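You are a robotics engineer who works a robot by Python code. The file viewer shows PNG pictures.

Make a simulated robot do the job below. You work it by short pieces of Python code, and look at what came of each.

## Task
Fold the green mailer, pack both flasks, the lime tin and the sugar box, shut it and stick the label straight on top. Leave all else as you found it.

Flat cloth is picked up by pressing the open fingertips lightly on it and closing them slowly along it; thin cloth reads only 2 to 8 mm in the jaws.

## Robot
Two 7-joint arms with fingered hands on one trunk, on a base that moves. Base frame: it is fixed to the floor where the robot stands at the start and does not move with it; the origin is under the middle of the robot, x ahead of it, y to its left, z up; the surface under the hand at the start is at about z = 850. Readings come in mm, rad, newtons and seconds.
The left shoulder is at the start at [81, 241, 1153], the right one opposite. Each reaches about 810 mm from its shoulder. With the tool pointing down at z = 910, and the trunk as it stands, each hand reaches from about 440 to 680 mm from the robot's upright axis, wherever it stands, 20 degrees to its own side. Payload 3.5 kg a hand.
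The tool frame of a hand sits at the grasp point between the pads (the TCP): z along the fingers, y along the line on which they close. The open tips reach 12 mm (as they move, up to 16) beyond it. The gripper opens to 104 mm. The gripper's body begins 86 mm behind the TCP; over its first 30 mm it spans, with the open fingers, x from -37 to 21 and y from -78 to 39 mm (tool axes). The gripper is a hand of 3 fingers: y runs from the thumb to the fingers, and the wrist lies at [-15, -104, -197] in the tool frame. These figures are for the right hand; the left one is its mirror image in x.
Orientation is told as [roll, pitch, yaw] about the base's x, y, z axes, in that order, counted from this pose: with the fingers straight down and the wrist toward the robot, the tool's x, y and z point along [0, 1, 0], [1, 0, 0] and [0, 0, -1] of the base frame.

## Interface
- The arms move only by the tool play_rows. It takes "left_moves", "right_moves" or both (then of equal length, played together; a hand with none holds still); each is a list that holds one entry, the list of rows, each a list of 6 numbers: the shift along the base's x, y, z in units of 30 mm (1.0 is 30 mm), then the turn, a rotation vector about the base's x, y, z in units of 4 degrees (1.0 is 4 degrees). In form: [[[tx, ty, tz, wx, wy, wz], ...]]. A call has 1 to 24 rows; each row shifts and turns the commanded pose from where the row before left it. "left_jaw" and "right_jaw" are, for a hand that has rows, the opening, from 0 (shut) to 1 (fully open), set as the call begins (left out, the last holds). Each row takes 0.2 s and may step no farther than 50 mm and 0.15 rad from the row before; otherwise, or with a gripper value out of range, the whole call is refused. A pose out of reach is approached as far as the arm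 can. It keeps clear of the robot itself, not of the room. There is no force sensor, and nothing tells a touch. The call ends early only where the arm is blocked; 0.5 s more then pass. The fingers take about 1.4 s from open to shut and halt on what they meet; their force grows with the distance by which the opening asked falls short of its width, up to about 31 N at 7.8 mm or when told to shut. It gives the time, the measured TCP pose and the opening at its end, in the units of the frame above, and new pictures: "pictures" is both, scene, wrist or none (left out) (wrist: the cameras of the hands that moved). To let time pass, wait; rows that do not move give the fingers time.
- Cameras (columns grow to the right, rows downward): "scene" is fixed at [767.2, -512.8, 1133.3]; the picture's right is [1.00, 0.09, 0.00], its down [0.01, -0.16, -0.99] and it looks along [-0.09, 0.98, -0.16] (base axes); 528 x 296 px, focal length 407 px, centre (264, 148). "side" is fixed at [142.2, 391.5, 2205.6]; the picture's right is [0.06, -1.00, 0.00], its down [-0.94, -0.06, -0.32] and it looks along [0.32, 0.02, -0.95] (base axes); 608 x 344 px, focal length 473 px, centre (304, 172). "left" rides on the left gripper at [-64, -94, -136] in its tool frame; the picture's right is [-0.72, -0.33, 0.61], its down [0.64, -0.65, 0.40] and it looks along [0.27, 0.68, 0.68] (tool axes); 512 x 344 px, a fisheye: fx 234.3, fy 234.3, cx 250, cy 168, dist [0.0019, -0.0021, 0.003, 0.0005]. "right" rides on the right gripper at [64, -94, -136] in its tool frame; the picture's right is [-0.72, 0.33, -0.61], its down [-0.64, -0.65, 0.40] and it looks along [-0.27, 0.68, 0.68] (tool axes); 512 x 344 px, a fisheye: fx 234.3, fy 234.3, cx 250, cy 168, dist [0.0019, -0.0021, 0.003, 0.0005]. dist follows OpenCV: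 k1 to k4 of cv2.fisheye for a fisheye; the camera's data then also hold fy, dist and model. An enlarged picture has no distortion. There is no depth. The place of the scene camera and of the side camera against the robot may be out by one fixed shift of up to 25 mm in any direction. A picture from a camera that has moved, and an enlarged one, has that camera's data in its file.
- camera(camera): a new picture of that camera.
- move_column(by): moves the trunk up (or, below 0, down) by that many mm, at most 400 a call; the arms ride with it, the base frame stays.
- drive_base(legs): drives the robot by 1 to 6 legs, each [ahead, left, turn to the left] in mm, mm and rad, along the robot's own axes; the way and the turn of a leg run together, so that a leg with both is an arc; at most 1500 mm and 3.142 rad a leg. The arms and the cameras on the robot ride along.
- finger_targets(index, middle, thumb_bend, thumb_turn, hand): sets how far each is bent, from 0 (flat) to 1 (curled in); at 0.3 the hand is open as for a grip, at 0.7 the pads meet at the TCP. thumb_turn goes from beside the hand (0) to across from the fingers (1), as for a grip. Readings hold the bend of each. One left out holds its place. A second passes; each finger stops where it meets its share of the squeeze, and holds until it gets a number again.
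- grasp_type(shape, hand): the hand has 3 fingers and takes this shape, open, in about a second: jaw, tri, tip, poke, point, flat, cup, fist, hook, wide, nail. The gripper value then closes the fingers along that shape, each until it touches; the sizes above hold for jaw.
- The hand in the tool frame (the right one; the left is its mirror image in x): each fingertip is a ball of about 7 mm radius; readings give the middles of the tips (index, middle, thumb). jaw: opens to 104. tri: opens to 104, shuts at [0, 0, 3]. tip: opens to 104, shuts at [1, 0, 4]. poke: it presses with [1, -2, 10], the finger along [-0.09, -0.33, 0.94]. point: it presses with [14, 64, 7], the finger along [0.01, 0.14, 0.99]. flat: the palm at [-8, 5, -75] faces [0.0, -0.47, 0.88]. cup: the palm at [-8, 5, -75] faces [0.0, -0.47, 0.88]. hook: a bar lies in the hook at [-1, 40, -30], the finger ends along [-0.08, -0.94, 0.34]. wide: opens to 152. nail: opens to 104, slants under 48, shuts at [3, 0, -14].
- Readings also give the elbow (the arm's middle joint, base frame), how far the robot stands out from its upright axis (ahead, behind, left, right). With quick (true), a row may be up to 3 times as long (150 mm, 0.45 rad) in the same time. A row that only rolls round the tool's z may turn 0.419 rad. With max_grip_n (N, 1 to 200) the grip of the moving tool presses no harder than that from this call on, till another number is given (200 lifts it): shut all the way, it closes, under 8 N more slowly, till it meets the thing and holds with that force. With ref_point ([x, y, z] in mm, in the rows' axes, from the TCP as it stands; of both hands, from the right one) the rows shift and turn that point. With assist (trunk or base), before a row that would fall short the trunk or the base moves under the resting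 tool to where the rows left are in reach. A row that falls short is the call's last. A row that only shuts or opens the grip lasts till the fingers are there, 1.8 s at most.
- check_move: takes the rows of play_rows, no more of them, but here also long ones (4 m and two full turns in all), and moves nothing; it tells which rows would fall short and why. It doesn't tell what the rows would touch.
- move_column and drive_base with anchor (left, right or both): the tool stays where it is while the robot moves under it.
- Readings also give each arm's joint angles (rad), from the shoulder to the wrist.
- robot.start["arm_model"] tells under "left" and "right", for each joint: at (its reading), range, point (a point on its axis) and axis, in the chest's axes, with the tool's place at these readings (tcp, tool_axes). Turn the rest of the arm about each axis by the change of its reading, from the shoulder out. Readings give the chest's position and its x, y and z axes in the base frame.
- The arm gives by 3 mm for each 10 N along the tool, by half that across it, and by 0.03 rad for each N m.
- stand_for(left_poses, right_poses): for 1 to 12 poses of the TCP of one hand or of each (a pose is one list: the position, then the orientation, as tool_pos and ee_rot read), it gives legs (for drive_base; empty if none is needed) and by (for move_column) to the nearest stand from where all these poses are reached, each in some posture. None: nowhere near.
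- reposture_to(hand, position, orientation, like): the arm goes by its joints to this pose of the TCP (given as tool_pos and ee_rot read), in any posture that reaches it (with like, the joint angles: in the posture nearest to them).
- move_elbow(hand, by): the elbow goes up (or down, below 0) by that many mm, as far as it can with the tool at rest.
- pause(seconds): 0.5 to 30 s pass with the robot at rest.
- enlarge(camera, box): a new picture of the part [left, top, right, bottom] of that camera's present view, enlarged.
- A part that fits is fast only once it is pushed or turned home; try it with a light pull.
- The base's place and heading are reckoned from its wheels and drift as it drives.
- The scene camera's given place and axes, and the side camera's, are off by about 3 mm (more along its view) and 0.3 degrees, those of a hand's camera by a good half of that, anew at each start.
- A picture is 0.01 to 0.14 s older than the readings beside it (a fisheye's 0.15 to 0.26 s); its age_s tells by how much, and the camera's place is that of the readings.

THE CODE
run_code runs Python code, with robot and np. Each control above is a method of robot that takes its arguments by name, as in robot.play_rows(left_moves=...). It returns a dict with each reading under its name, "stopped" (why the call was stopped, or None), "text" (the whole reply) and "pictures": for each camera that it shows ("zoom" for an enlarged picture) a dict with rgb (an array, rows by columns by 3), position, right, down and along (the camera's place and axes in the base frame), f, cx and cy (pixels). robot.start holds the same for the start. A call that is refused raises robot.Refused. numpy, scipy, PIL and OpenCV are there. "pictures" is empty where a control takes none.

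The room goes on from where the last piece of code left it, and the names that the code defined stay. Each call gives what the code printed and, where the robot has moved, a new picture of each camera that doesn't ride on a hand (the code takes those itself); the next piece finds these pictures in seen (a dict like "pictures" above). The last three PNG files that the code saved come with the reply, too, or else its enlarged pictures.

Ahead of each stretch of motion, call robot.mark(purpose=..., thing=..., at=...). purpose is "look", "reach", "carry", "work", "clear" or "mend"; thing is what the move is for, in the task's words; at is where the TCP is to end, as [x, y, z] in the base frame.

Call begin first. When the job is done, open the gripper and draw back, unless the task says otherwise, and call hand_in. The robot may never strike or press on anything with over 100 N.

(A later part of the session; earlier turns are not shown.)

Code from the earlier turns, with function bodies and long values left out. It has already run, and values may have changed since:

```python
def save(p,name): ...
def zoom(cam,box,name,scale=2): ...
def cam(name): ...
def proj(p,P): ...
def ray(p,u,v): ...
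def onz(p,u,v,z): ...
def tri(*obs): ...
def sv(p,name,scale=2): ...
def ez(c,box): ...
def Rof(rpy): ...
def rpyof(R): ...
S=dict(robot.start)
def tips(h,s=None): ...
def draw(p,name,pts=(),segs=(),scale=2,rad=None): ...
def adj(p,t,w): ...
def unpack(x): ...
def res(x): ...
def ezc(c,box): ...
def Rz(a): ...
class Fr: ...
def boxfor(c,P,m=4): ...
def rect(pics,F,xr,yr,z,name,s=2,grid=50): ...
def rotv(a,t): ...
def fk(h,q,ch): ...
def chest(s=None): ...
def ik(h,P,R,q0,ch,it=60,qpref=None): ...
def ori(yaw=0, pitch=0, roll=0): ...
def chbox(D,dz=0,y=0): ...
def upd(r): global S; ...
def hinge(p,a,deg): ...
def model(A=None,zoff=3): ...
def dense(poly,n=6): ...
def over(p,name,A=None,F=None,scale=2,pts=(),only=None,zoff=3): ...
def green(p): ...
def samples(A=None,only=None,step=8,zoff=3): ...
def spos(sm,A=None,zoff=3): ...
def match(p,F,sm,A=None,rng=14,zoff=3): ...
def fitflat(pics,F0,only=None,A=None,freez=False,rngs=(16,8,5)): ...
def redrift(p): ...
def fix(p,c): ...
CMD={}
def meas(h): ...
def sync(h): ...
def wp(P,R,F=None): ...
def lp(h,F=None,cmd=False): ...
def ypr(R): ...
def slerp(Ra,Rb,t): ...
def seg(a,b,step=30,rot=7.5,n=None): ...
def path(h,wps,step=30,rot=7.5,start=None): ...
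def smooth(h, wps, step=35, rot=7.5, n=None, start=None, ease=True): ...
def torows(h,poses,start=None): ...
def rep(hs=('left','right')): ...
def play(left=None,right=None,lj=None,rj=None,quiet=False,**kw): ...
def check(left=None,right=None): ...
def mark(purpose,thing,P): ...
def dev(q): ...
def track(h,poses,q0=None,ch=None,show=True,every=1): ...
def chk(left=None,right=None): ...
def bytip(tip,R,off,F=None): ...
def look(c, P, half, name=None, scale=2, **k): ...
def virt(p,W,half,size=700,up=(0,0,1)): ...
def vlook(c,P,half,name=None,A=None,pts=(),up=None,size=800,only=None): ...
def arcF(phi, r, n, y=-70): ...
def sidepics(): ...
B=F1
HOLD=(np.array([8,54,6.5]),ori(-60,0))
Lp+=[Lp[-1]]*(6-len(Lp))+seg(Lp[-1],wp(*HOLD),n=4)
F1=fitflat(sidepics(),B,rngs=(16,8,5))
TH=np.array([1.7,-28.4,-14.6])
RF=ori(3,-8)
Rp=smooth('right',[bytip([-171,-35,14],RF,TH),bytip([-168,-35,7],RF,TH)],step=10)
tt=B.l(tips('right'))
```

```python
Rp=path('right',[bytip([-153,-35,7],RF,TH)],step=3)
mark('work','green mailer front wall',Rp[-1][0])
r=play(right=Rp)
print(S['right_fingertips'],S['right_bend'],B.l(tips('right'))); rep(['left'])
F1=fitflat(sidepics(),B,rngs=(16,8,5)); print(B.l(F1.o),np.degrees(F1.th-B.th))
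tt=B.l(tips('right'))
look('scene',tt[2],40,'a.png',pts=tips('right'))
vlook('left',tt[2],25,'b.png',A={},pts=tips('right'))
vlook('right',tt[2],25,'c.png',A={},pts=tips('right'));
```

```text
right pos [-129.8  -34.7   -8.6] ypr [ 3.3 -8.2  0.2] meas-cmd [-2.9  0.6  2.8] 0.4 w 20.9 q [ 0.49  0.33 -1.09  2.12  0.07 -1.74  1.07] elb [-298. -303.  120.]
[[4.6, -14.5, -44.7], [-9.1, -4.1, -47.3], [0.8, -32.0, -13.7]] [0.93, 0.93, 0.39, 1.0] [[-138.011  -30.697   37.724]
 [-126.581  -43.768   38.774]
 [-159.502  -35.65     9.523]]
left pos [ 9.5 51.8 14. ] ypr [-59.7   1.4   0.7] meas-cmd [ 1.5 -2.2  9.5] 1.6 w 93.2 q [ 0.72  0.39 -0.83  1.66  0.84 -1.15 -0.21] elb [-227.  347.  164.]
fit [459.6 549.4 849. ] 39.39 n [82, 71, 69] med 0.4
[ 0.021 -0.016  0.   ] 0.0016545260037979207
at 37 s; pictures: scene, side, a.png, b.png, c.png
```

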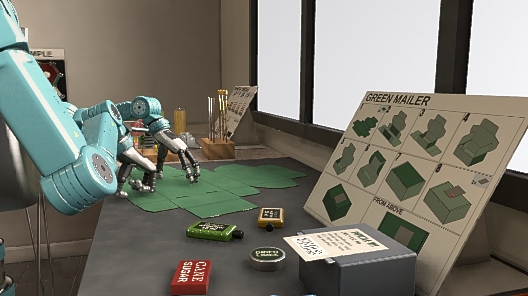

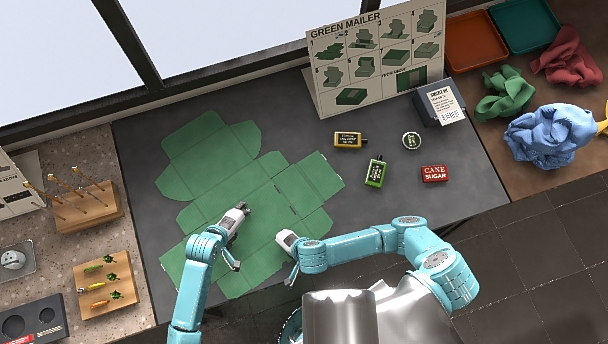

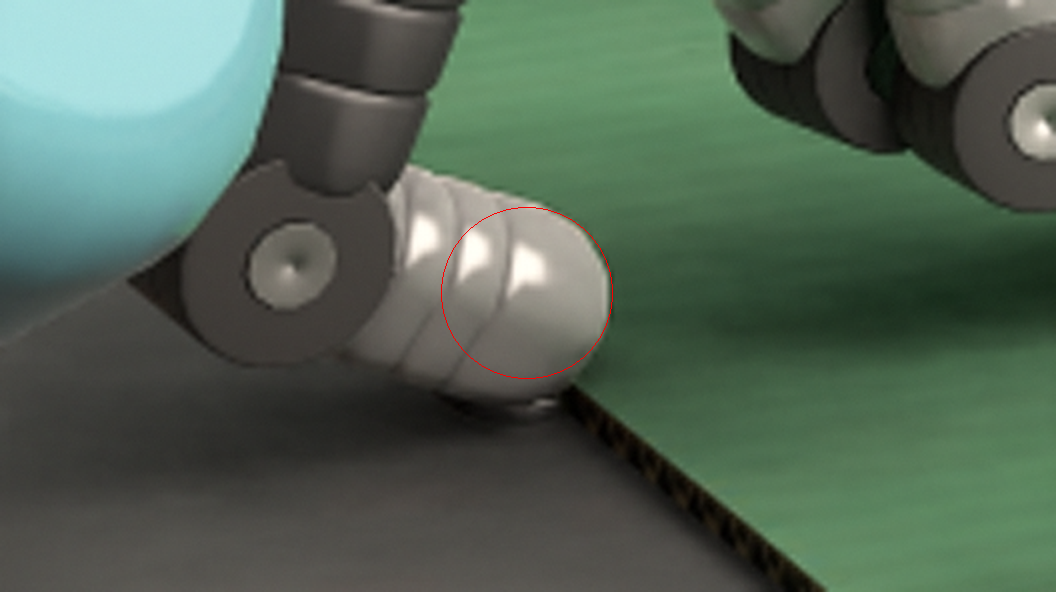

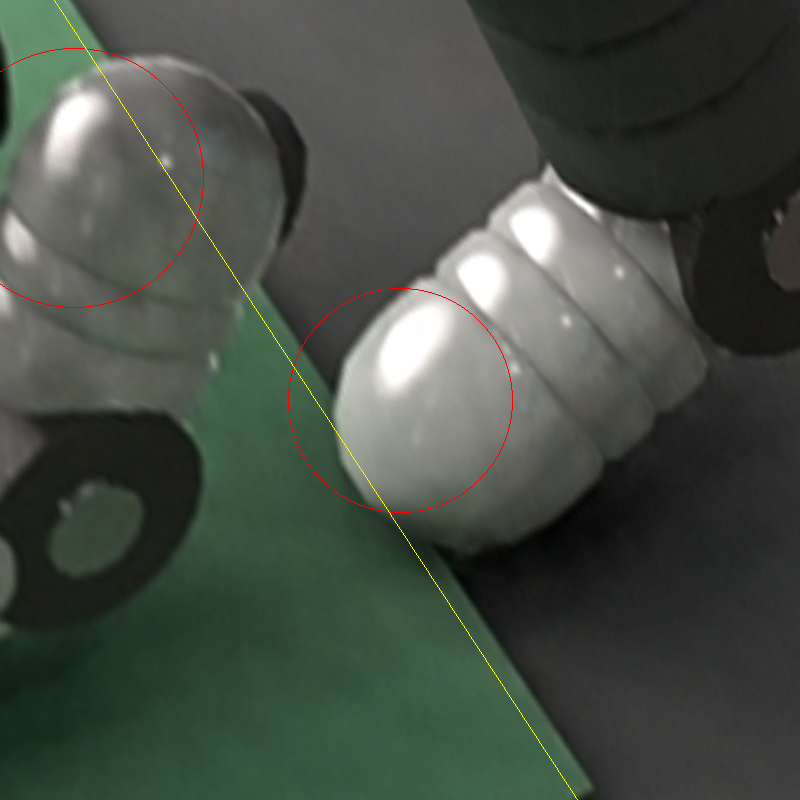

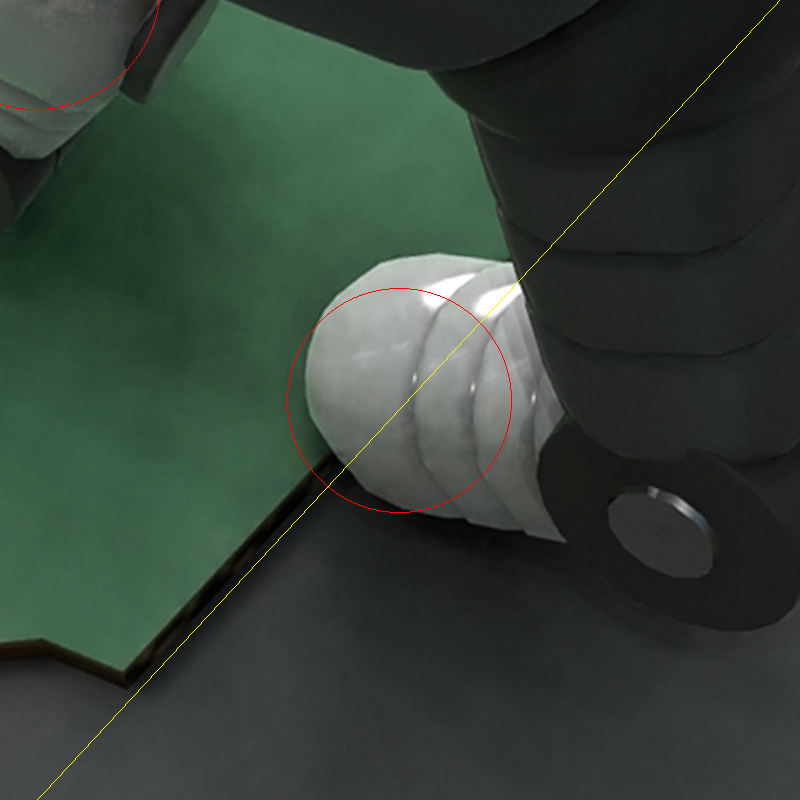

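```python
Rp=[bytip([-152+0.1*i,-35,7+1.6*i],RF,TH) for i in range(1,8)]
r=play(right=Rp)
print(S['right_fingertips'],S['right_bend'],B.l(tips('right'))); rep(['left'])
tt=B.l(tips('right'))
look('scene',tt[2],60,'a.png',pts=tips('right'))
vlook('left',tt[2],35,'b.png',A={},pts=tips('right'))
vlook('right',tt[2],35,'c.png',A={},pts=tips('right'));
```

```text
right pos [-127.3  -35.8   -2.1] ypr [ 3.3 -8.1 -0.1] meas-cmd [-2.2 -0.5 -1.9] 0.3 w 22.0 q [ 0.5   0.33 -1.08  2.13  0.07 -1.76  1.06] elb [-295. -303.  122.]
[[4.6, -14.5, -44.7], [-9.1, -4.1, -47.3], [1.3, -32.0, -13.3]] [0.93, 0.93, 0.39, 1.0] [[-135.662  -31.633   44.19 ]
 [-124.227  -44.693   45.316]
 [-157.173  -36.21    15.564]]
left pos [ 9.6 51.4 14.4] ypr [-59.7   1.4   0.7] meas-cmd [ 1.6 -2.6  9.9] 1.6 w 92.5 q [ 0.72  0.39 -0.83  1.67  0.84 -1.15 -0.21] elb [-232.  345.  166.]
at 42 s; pictures: scene, side, a.png, b.png, c.png
```

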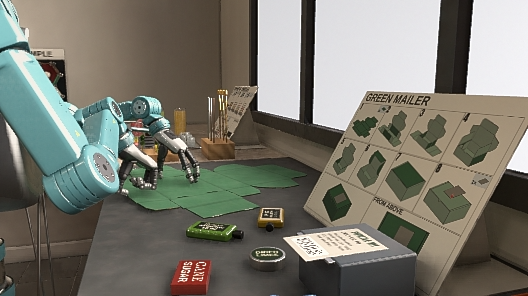

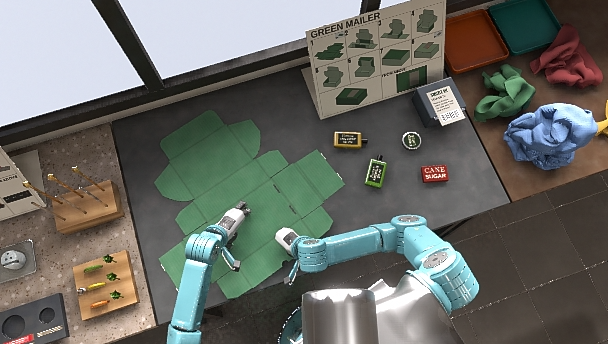

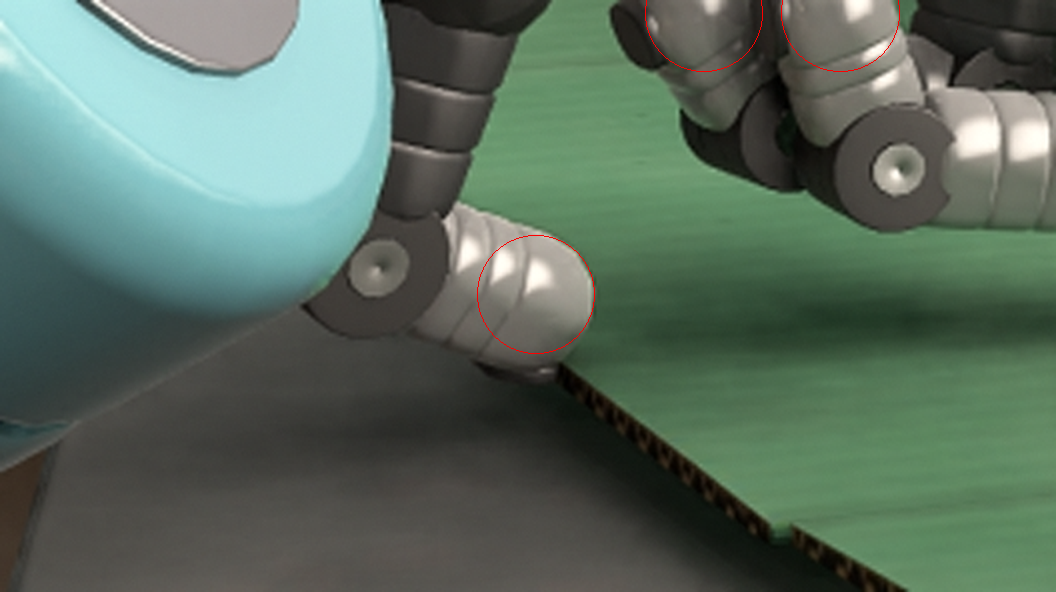

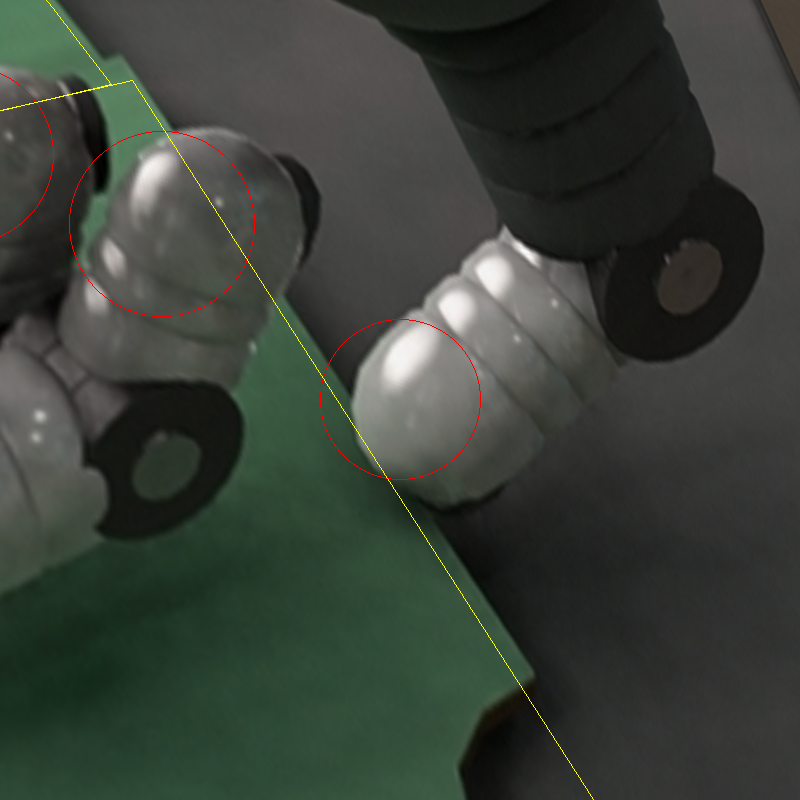

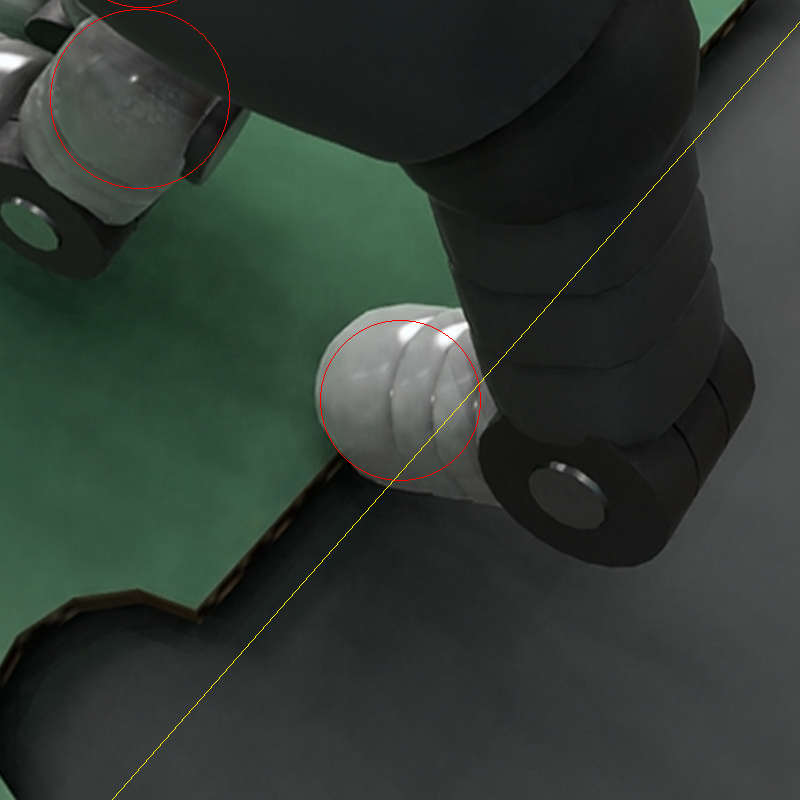

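```python
FL=['Sl','Il','Sr','Ir','K','Kl','Kr','L','Dl','Dr','T']
pS=sidepics()
F1=fitflat(pS,B,only=FL,rngs=(16,8,5)); print(B.l(F1.o),np.degrees(F1.th-B.th))
zz=ezc('scene',[100,150,320,230]); over(zz,'a.png',A={'F':4},F=F1)
over(pS[1],'b.png',A={'F':4},F=F1)
```

```text
fit [461.2 550.4 849. ] 39.88 n [83, 53, 35] med 0.28
[ 1.92  -0.213  0.   ] 0.4937545039925819
at 45 s; pictures: a.png, b.png
```

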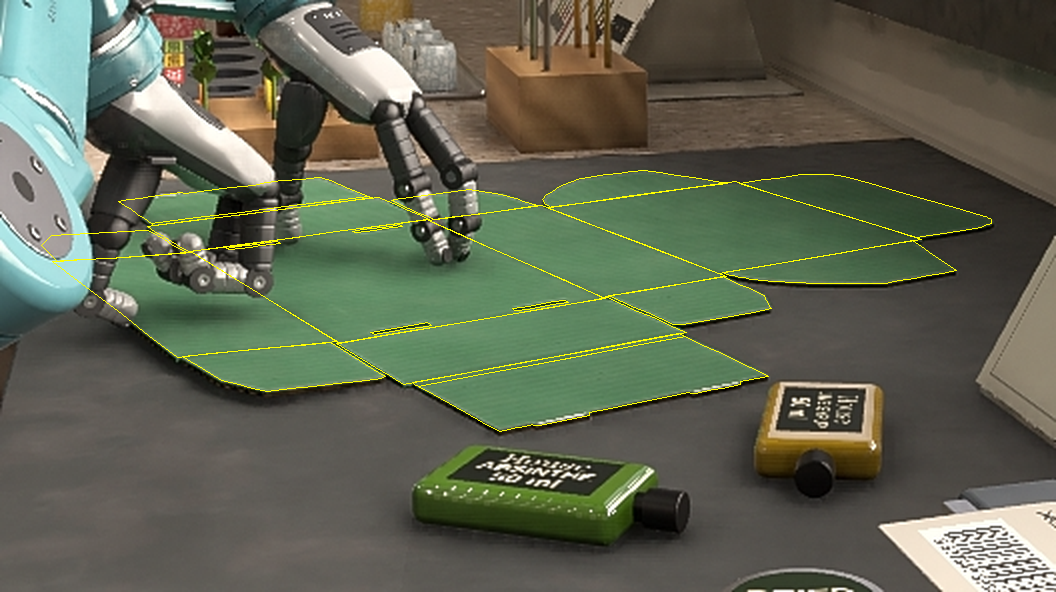

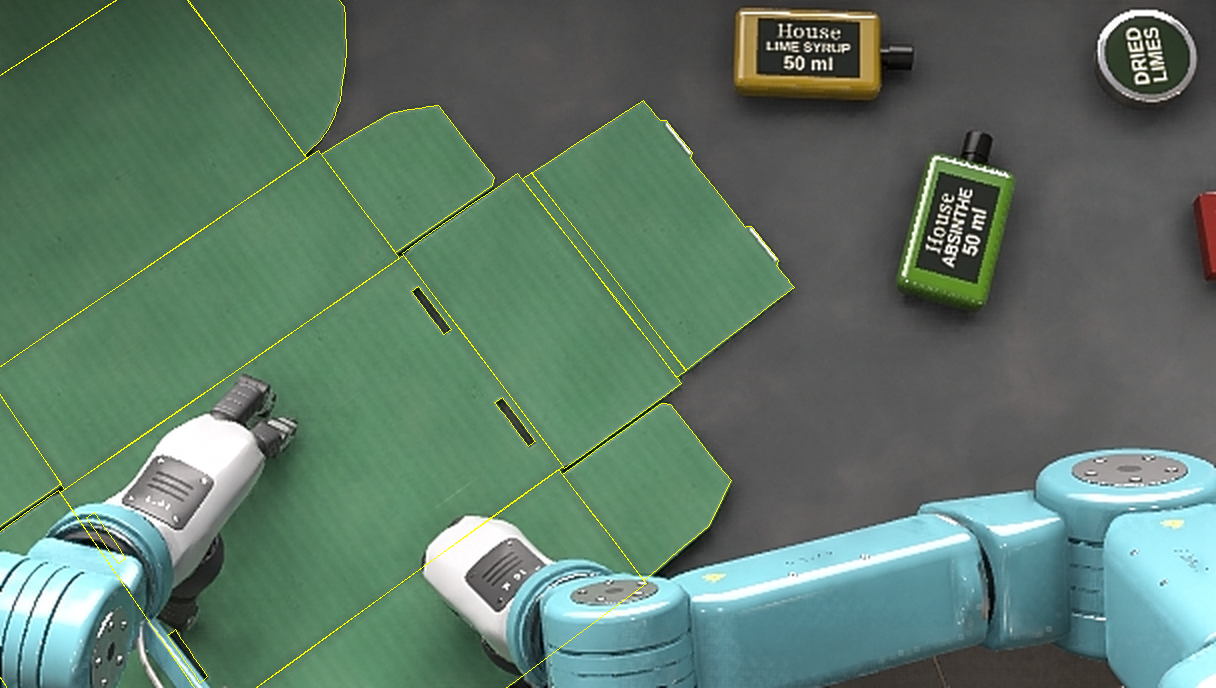

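```python
B=F1
def hookF(phi,pre,y=-35):
    return arcF(phi,81-pre,2,y)+np.array([-3,0,8.2])
print(lp('right',cmd=True)[0]+RF@TH, hookF(4,6))
Rp=[bytip(hookF(p,pre),RF,TH) for p,pre in[(7,6.5),(11,6.5),(16,6.5),(22,6),(28,6),(35,5.5),(42,5),(49,5),(55,4.5)]]
print(chk(right=Rp))
mark('work','green mailer front wall',Rp[-1][0])
r=play(right=Rp)
print(S['right_fingertips'],S['right_bend'],B.l(tips('right'))); rep(['left'])
tt=B.l(tips('right'))
zz=ezc('scene',[90,140,260,230]); over(zz,'a.png',A={'F':55})
vlook('left',tt[2],50,'b.png',A={'F':55},pts=tips('right'));
```

```text
[-153.518  -33.69    18.2  ] [-154.178  -35.      16.927]
every row is in reach
right pos [-94.9 -35.3  53.5] ypr [ 3.3 -7.9  0. ] meas-cmd [ 0.7  0.1 -1.6] 0.3 w 19.5 q [ 0.62  0.27 -0.97  2.14  0.19 -1.88  0.98] elb [-265. -280.  137.]
[[4.6, -14.5, -44.7], [-9.1, -4.1, -47.3], [1.2, -29.2, -14.9]] [0.93, 0.93, 0.4, 1.0] [[-103.371  -31.151   99.77 ]
 [ -91.95   -44.221  100.914]
 [-121.807  -35.608   72.275]]
left pos [ 8.2 51.9 14.2] ypr [-60.1   1.4   0.6] meas-cmd [ 1.6 -2.2  9.7] 1.5 w 92.0 q [ 0.72  0.39 -0.83  1.67  0.84 -1.15 -0.21] elb [-231.  347.  166.]
at 50 s; pictures: scene, side, a.png, b.png
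```

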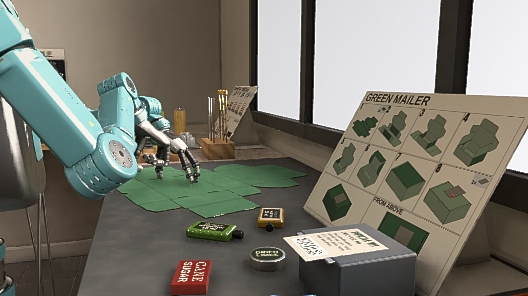

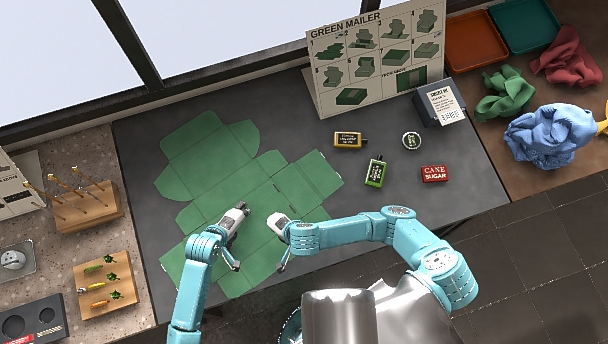

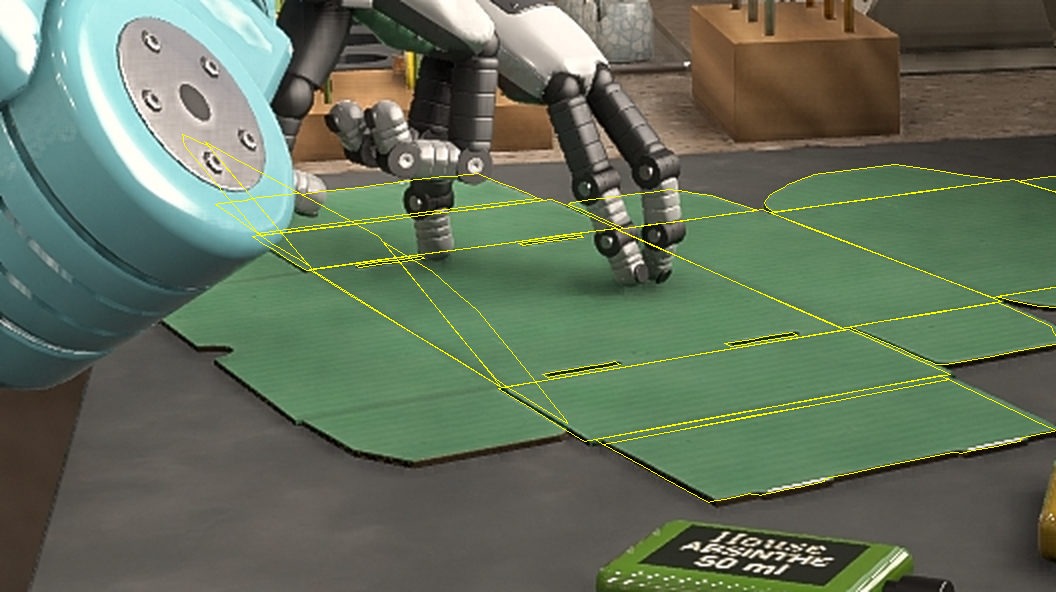

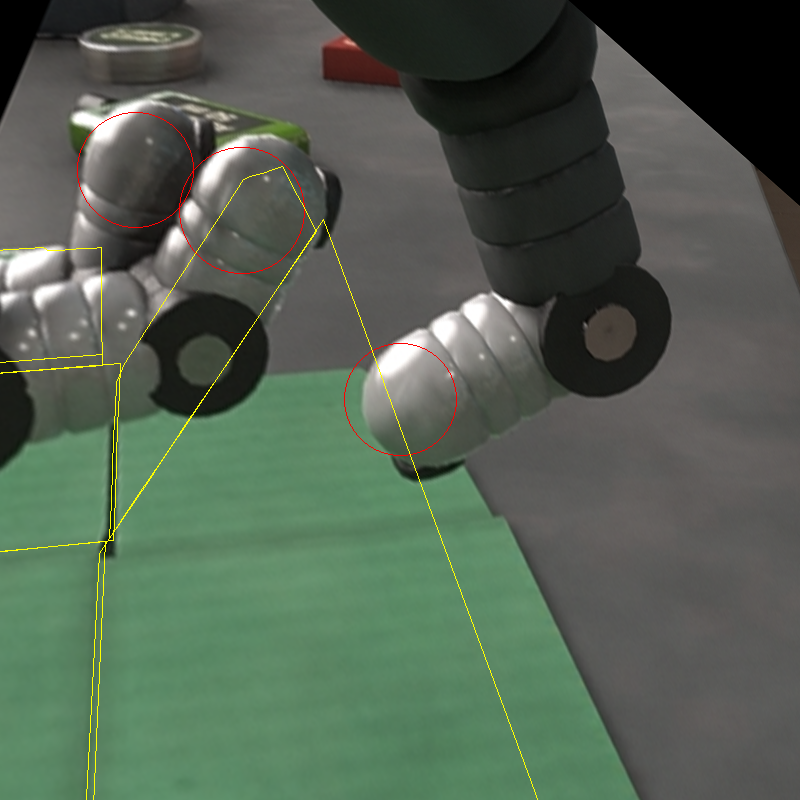

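```python
pS=sidepics()
F1=fitflat(pS,B,only=FL,rngs=(16,8,5)); print(B.l(F1.o),np.degrees(F1.th-B.th))
B=F1
look('scene',[-140,-110,0],70,'a.png',A={})
vlook('right',[-157,20,0],60,'b.png',A={})
vlook('left',[-157,-35,0],60,'c.png',A={});
```

```text
fit [462.2 550.8 849. ] 40.26 n [82, 53, 35] med 0.29
[ 0.951 -0.36   0.   ] 0.37692326595140924
at 54 s; pictures: a.png, b.png, c.png
```

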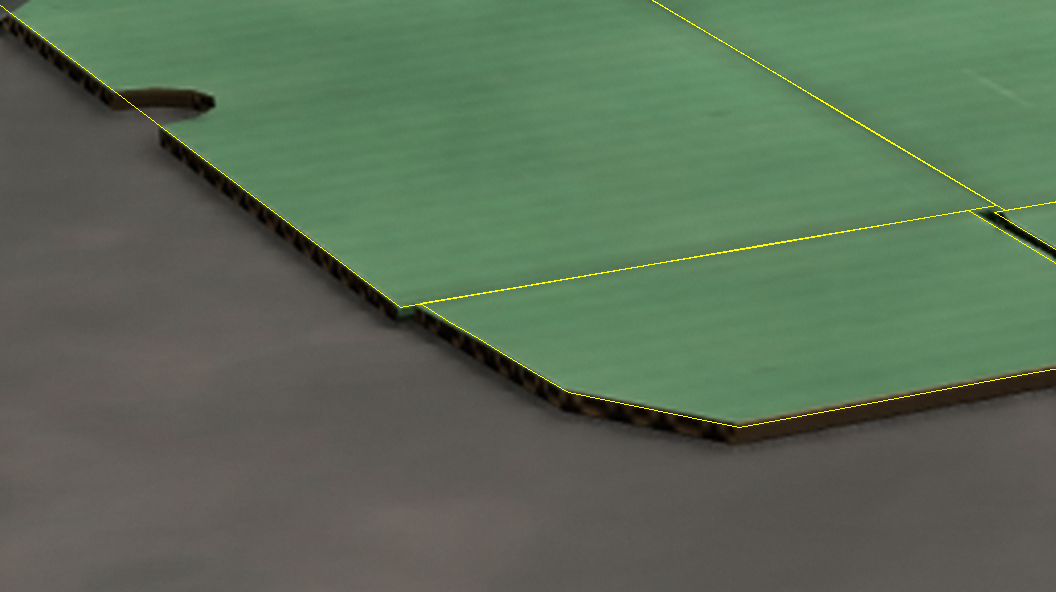

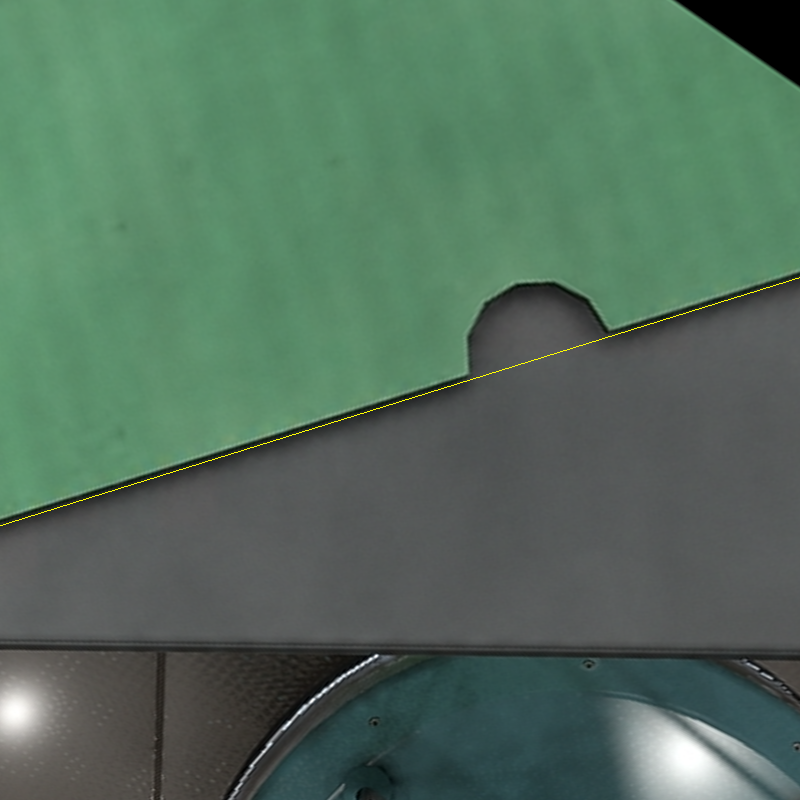

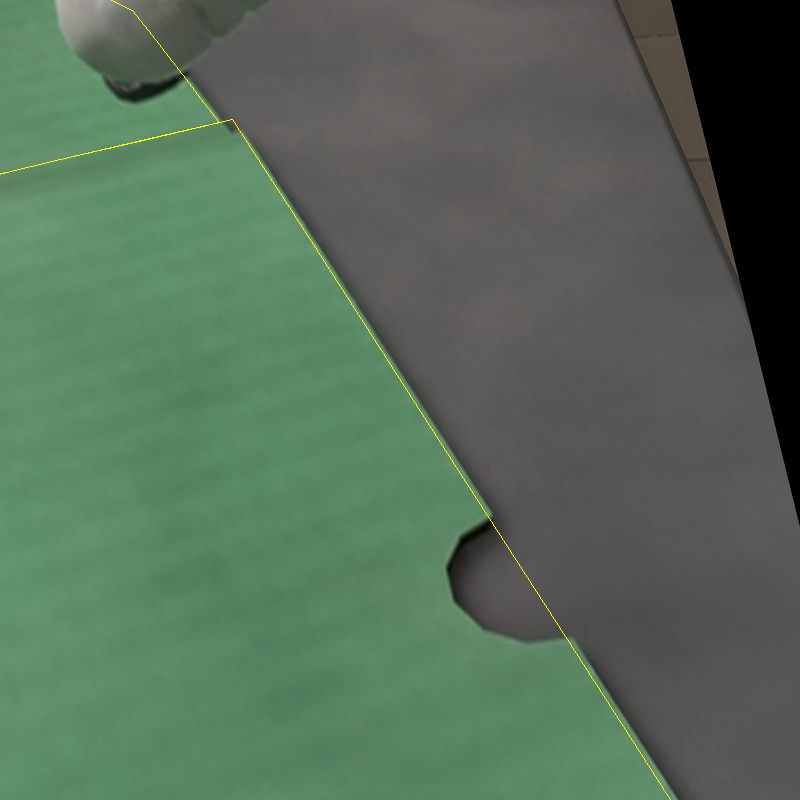

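```python
ps_=fix(robot.start['pictures']['side'],'side')
ze=ezc('side',[150,190,520,335]); 
E1,E2=onz(ps_,157.5,325,849),onz(ps_,511,200.5,849)
print(B.l(E1),B.l(E2))
def edge_x(y,F=None):
    F=F or B; a,b=F.l(E1),F.l(E2); return a[0]+(b[0]-a[0])*(y-a[1])/(b[1]-a[1])
print([round(edge_x(y)) for y in(-100,-50,0,50,116,270)], 'robot',B.l([*S['robot x, y, heading'][:2],849]))
draw(ze,'a.png',segs=[[E1,E2]])
Bn=Fr(B.w([-62,0,0]),B.th)
TH=np.array([1.2,-29.2,-14.9])
for yaw,pit,y in[(30,14,-20),(40,14,-20),(50,14,-20),(40,14,22),(60,14,22)]:
    R=ori(yaw,pit)
    wps=[bytip([-172,y,40],R,TH,Bn),bytip([-172,y,-11],R,TH,Bn),bytip([-150,y,-11],R,TH,Bn),bytip(arcF(20,72,-10,y),R,TH,Bn),bytip(arcF(60,68,-10,-45),ori(25,14),TH,Bn),bytip(arcF(115,68,-10,-55),ori(15,14),TH,Bn)]
    print(yaw,pit,y,chk(right=path('right',wps,step=22)))
```

```text
[-80.626 378.527   0.   ] [-408.991 -646.455    0.   ]
[-234, -218, -202, -186, -165, -115] robot [-477.969   21.364    0.   ]
30 14 -20 right hand would fall short: row 4, 5, 6 (row 4: the arm would meet the robot's body; short by 14.0 mm and 0.07 rad; another posture of the arm reaches the last pose; with assist the robot looks for a place from which the rows are in reach)
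40 14 -20 right hand would fall short: row 4, 5, 6 (row 4: the arm would meet the robot's body; short by 16.0 mm and 0.105 rad; another posture of the arm reaches the last pose; with assist the robot looks for a place from which the rows are in reach)
50 14 -20 right hand would fall short: row 4, 5, 6, 7 (row 4: the arm would meet the robot's body; short by 5.0 mm and 0.035 rad; another posture of the arm reaches the last pose; with assist the robot looks for a place from which the rows are in reach)
40 14 22 right hand would fall short: row 4, 5, 6, 7 (row 4: the arm would meet the robot's body; short by 7.0 mm and 0.035 rad; another posture of the arm reaches the last pose; with assist the robot looks for a place from which the rows are in reach)
60 14 22 right hand would fall short: row 5, 6, 7, 8, 9 (row 5: the arm would meet the robot's body; short by 8.0 mm and 0.052 rad; another posture of the arm reaches the last pose; with assist the robot looks for a place from which the rows are in reach)
at 57 s; pictures: scene, side, a.png
```

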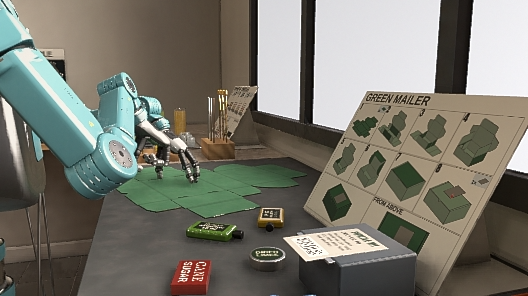

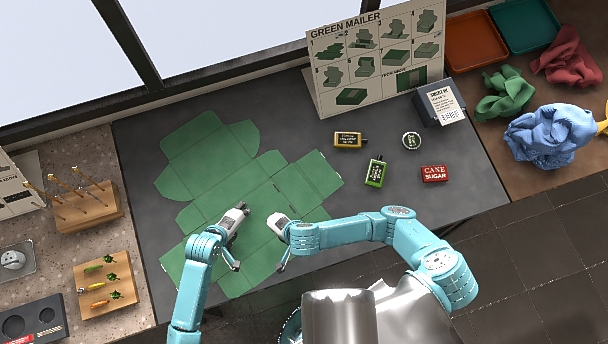

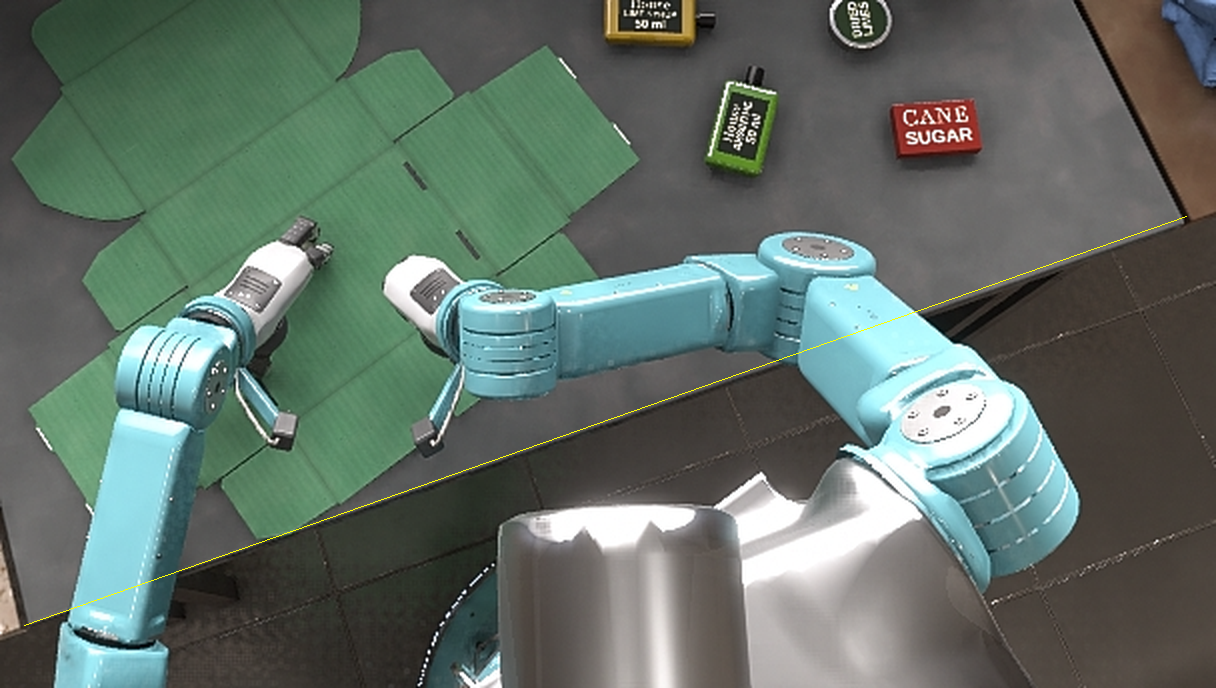

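```python
THL=np.array([-1.2,-29.2,-14.9])
for sh in(28,34):
  Bn=Fr(B.w([-sh,0,0]),B.th)
  for yaw,pit,y in[(0,12,98),(-15,12,98),(0,25,98),(-20,25,98),(15,25,98),(-40,25,98)]:
    R=ori(yaw,pit)
    wps=[wp([-20,70,50],ori(-50,5)),bytip([-172,y,40],R,THL,Bn),bytip([-172,y,-11],R,THL,Bn),bytip([-150,y,-11],R,THL,Bn),bytip(arcF(20,72,-10,y),R,THL,Bn),bytip(arcF(60,68,-10,y),R,THL,Bn),bytip(arcF(115,68,-10,y),R,THL,Bn)]
    print(sh,round(edge_x(y,Bn)),yaw,pit,y,chk(left=path('left',wps,step=30))[:170])
```

```text
28 -142 0 12 98 left hand would fall short: row 8, 9 (row 8: the arm would meet the robot's body; short by 4.0 mm and 0.017 rad; another posture of the arm reaches the last pose; with as
28 -142 -15 12 98 left hand would fall short: row 8 (row 8: the arm would meet the robot's body; short by 15.0 mm and 0.07 rad; another posture of the arm reaches the last pose; with assis
28 -142 0 25 98 left hand would fall short: row 9, 10 (row 9: the arm would meet the robot's body; short by 19.0 mm and 0.122 rad; another posture of the arm reaches the last pose; with 
28 -142 -20 25 98 left hand would fall short: row 8 (row 8: the arm would meet the robot's body; short by 18.0 mm and 0.087 rad; another posture of the arm reaches the last pose; with assi
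28 -142 15 25 98 left hand would fall short: row 9, 10, 11, 12 (row 9: the arm would meet the robot's body; short by 5.0 mm and 0.035 rad; another posture of the arm reaches the last pose
28 -142 -40 25 98 every row is in reach
34 -136 0 12 98 left hand would fall short: row 8, 9 (row 8: the arm would meet the robot's body; short by 8.0 mm and 0.052 rad; another posture of the arm reaches the last pose; with as
34 -136 -15 12 98 left hand would fall short: row 8 (row 8: the arm would meet the robot's body; short by 21.0 mm and 0.087 rad; another posture of the arm reaches the last pose; with assi
34 -136 0 25 98 left hand would fall short: row 9, 10 (row 9: the arm would meet the robot's body; short by 20.0 mm and 0.122 rad; another posture of the arm reaches the last pose; with 
34 -136 -20 25 98 left hand would fall short: row 8 (row 8: the arm would meet the robot's body; short by 23.0 mm and 0.087 rad; another posture of the arm reaches the last pose; with assi
34 -136 15 25 98 left hand would fall short: row 9, 10, 11, 12 (row 9: the arm would meet the robot's body; short by 7.0 mm and 0.052 rad; another posture of the arm reaches the last pose
34 -136 -40 25 98 every row is in reach
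at 59 s; pictures: scene, side
```

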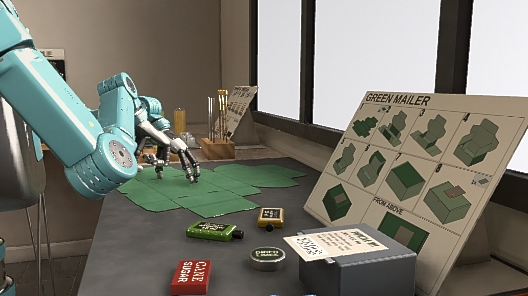

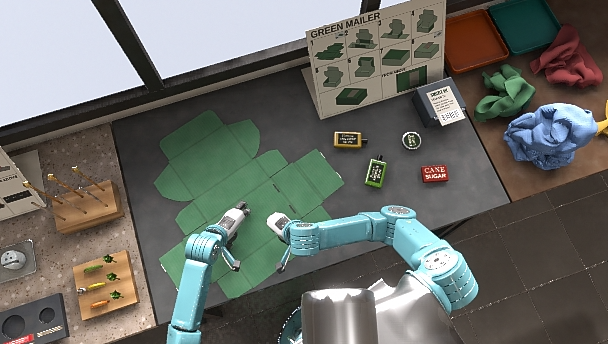

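```python
Bn=Fr(B.w([-36,0,0]),B.th)
RL=ori(-38,25)
HR=ori(60,0)
Lp=smooth('left',[wp([4,60,35],ori(-58,3)),wp([-70,85,60],ori(-48,14)),bytip([-174,98,45],RL,THL,Bn)],step=28)
Rp=smooth('right',[wp([-60,-50,58],ori(25,-4)),wp([8,-42,34],HR),wp([8,-42,8],HR)],step=25,n=len(Lp)+2)
print(len(Lp),len(Rp),chk(Lp,Rp))
mark('mend','green mailer',Rp[-1][0])
r=play(Lp,Rp,rj=1)
print(B.l(tips('right')))
Rp=smooth('right',[wp([8,-42,8],HR,Bn)],step=9)+[wp([8,-42,5],HR,Bn)]
mark('work','green mailer',Rp[-1][0])
r=play(right=Rp)
r=upd(robot.grasp_type(shape='nail',hand='left'))
pS=sidepics()
F1=fitflat(pS,Bn,only=FL,rngs=(30,16,8,5)); print(Bn.l(F1.o),np.degrees(F1.th-Bn.th))
over(ezc('side',[140,100,380,320]),'a.png',A={},F=F1)
```

```text
10 12 left hand would fall short: row 10 (row 10: the arm would meet the robot's body; short by 6.0 mm and 0.017 rad; the last pose is in reach with the trunk moved by 50.0 mm; with assist the robot looks for a place from which the rows are in reach)
left pos [-177.3   80.7   44.4] ypr [-38.5  24.4   0.1] meas-cmd [6.1 2.  0.6] 0.8 w 99.0 q [-0.26  0.59 -0.65  2.5  -0.09 -0.8   0.32] elb [-479.  416.  136.]
right pos [  8.9 -43.9  33.5] ypr [59.2  0.2  0.1] meas-cmd [ 0.9 -1.9 25.5] 0.8 w 91.7 q [ 0.85  0.45 -0.93  1.67  0.96 -1.15 -0.18] elb [-230. -337.  190.]
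[[ 37.991   6.758  31.076]
 [ 14.554 -52.205  80.778]
 [-21.21  -95.331  32.321]]
right pos [-28.6 -42.7  31.7] ypr [59.2  0.2  0.1] meas-cmd [-0.6 -0.7 26.7] 0.8 w 91.7 q [ 0.78  0.51 -0.94  1.83  0.9  -1.16 -0.09] elb [-246. -350.  182.]
fit [431.8 525.6 849. ] 40.23 n [8, 14, 15] med 1.01
[-3.493  0.43   0.   ] -0.023755819298398297
at 68 s; pictures: scene, side, a.png
```

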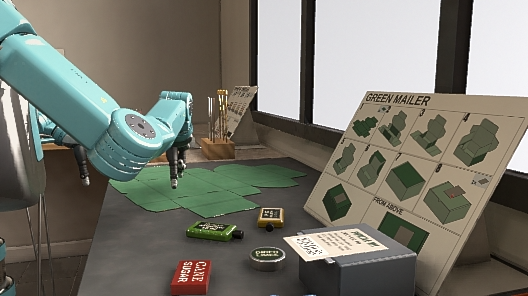

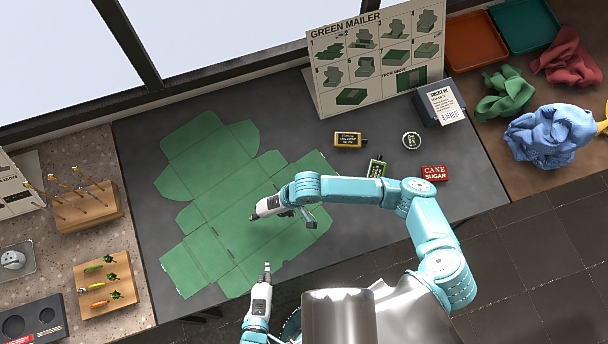

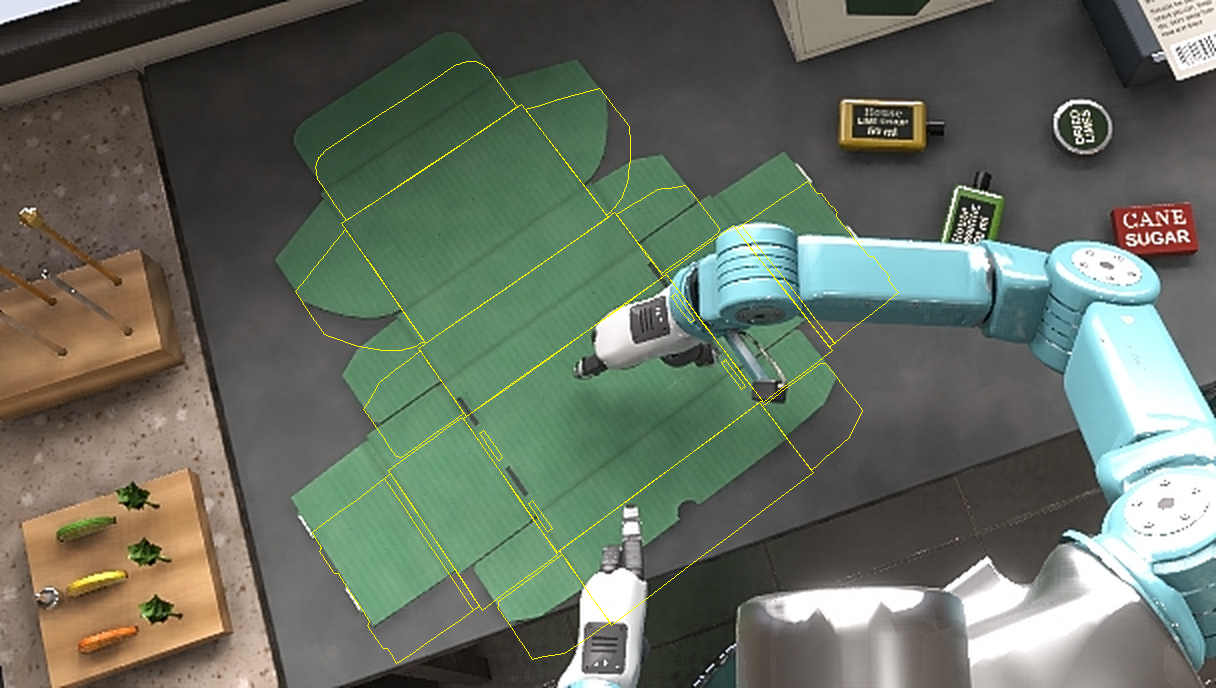

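```python
sync('left');sync('right')
def go(left=None,right=None,tol=12,**kw):
    t=chk(left,right)
    if 'every row is in reach' not in t: print(t); raise RuntimeError('not in reach; nothing moved')
    r=play(left,right,**kw)
    for h,p in(('left',left),('right',right)):
        if p and np.linalg.norm(meas(h)[0]-CMD[h][0])>tol:
            print(r['text'][:700]); raise RuntimeError(h+' is off its aim')
    return r
RL=ori(-42,25)
Lp=smooth('left',[bytip([-189,98,10],RL,THL),bytip([-187,98,-9],RL,THL)],n=8)
Rp=smooth('right',[wp([4,-42,26],HR),wp([8,-42,8],HR)],n=8)
mark('mend','green mailer',Rp[-1][0])
r=go(Lp,Rp,lj=0.42)
print(B.l(tips('right')),B.l(tips('left')),S['left_fingertips'])
vlook('left',[-175,95,0],50,'a.png',A={},pts=tips('left'))
vlook('right',[-175,95,0],60,'b.png',A={},pts=tips('left'));
```

```text
left pos [-166.3   76.8   -9.6] ypr [-41.9  25.   -0.2] meas-cmd [-4.5 -0.2  0.6] 0.2 w 43.4 q [-0.21  0.61 -0.67  2.28 -0.04 -0.57  0.31] elb [-467.  423.  133.]
right pos [  8.9 -41.2  11. ] ypr [60.  -0.1 -0.1] meas-cmd [0.9 0.8 3. ] 0.2 w 91.7 q [ 0.82  0.43 -0.94  1.61  0.96 -1.1  -0.23] elb [-228. -331.  185.]
[[ 37.39    9.819   8.281]
 [ 14.717 -49.154  58.326]
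 [-21.272 -92.795   9.919]] [[-152.549   62.691   14.914]
 [-177.732   98.8     31.095]
 [-192.899   98.514   -7.797]] [[-1.4, 28.2, -13.9], [8.6, -3.8, -46.7], [-1.6, -30.3, -16.1]]
at 71 s; pictures: scene, side, a.png, b.png
```

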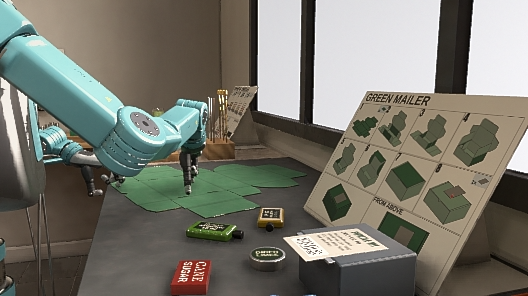

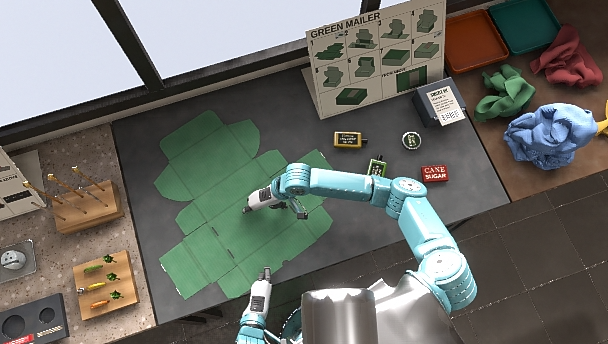

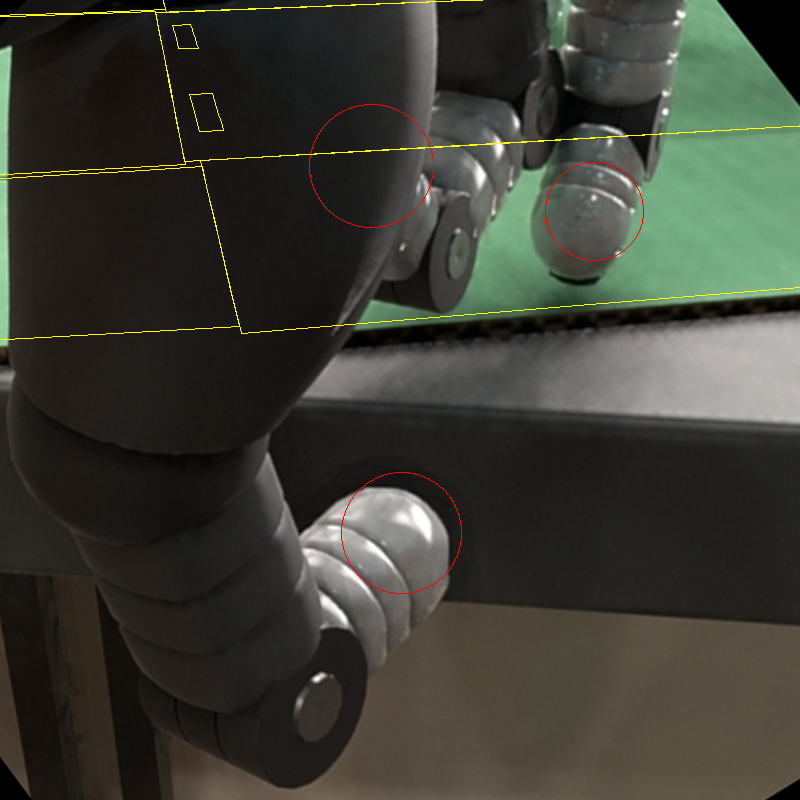

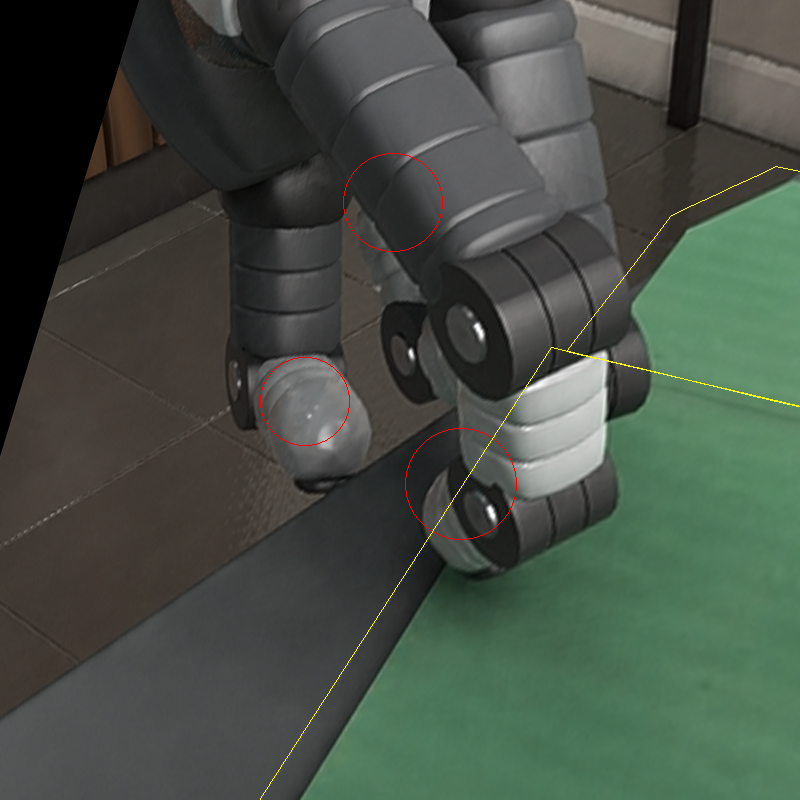

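```python
sync('left')
THL=np.array(S['left_fingertips'][2])
Rp=smooth('right',[wp([8,-42,7.5],HR,Bn)],step=8)+[wp([8,-42,5],HR,Bn)]
Lp=smooth('left',[bytip([-188,98,-9.5],RL,THL)],n=2)
mark('work','green mailer',Rp[-1][0])
r=go(Lp,Rp)
pS=sidepics()
F1=fitflat(pS,Bn,only=FL,rngs=(30,16,8,5)); print(Bn.l(F1.o),np.degrees(F1.th-Bn.th))
over(ezc('side',[140,100,380,320]),'a.png',A={},F=F1)
B=F1
print(B.l(tips('right')),B.l(tips('left')))
vlook('left',[-155,95,0],50,'b.png',A={},pts=tips('left'));
```

```text
left pos [-161.    76.3  -10.4] ypr [-41.8  25.    0.4] meas-cmd [0.5 0.1 0.9] 0.4 w 44.0 q [-0.2   0.61 -0.68  2.27 -0.03 -0.58  0.3 ] elb [-464.  419.  132.]
right pos [-23.3 -40.4  13.7] ypr [59.7  0.7 -0.5] meas-cmd [4.7 1.6 8.7] 0.9 w 84.6 q [ 0.75  0.49 -0.95  1.78  0.88 -1.11 -0.14] elb [-248. -345.  178.]
fit [430.9 524.5 849. ] 40.29 n [8, 16, 16] med 0.51
[-4.807  0.132  0.   ] 0.030890851726583513
[[ 43.505   3.302  10.165]
 [ 22.613 -48.964  61.023]
 [-10.294 -86.908  11.791]] [[-106.061   62.223   14.206]
 [-131.861   97.947   30.364]
 [-146.715   97.942   -8.649]]
at 75 s; pictures: scene, side, a.png, b.png
```

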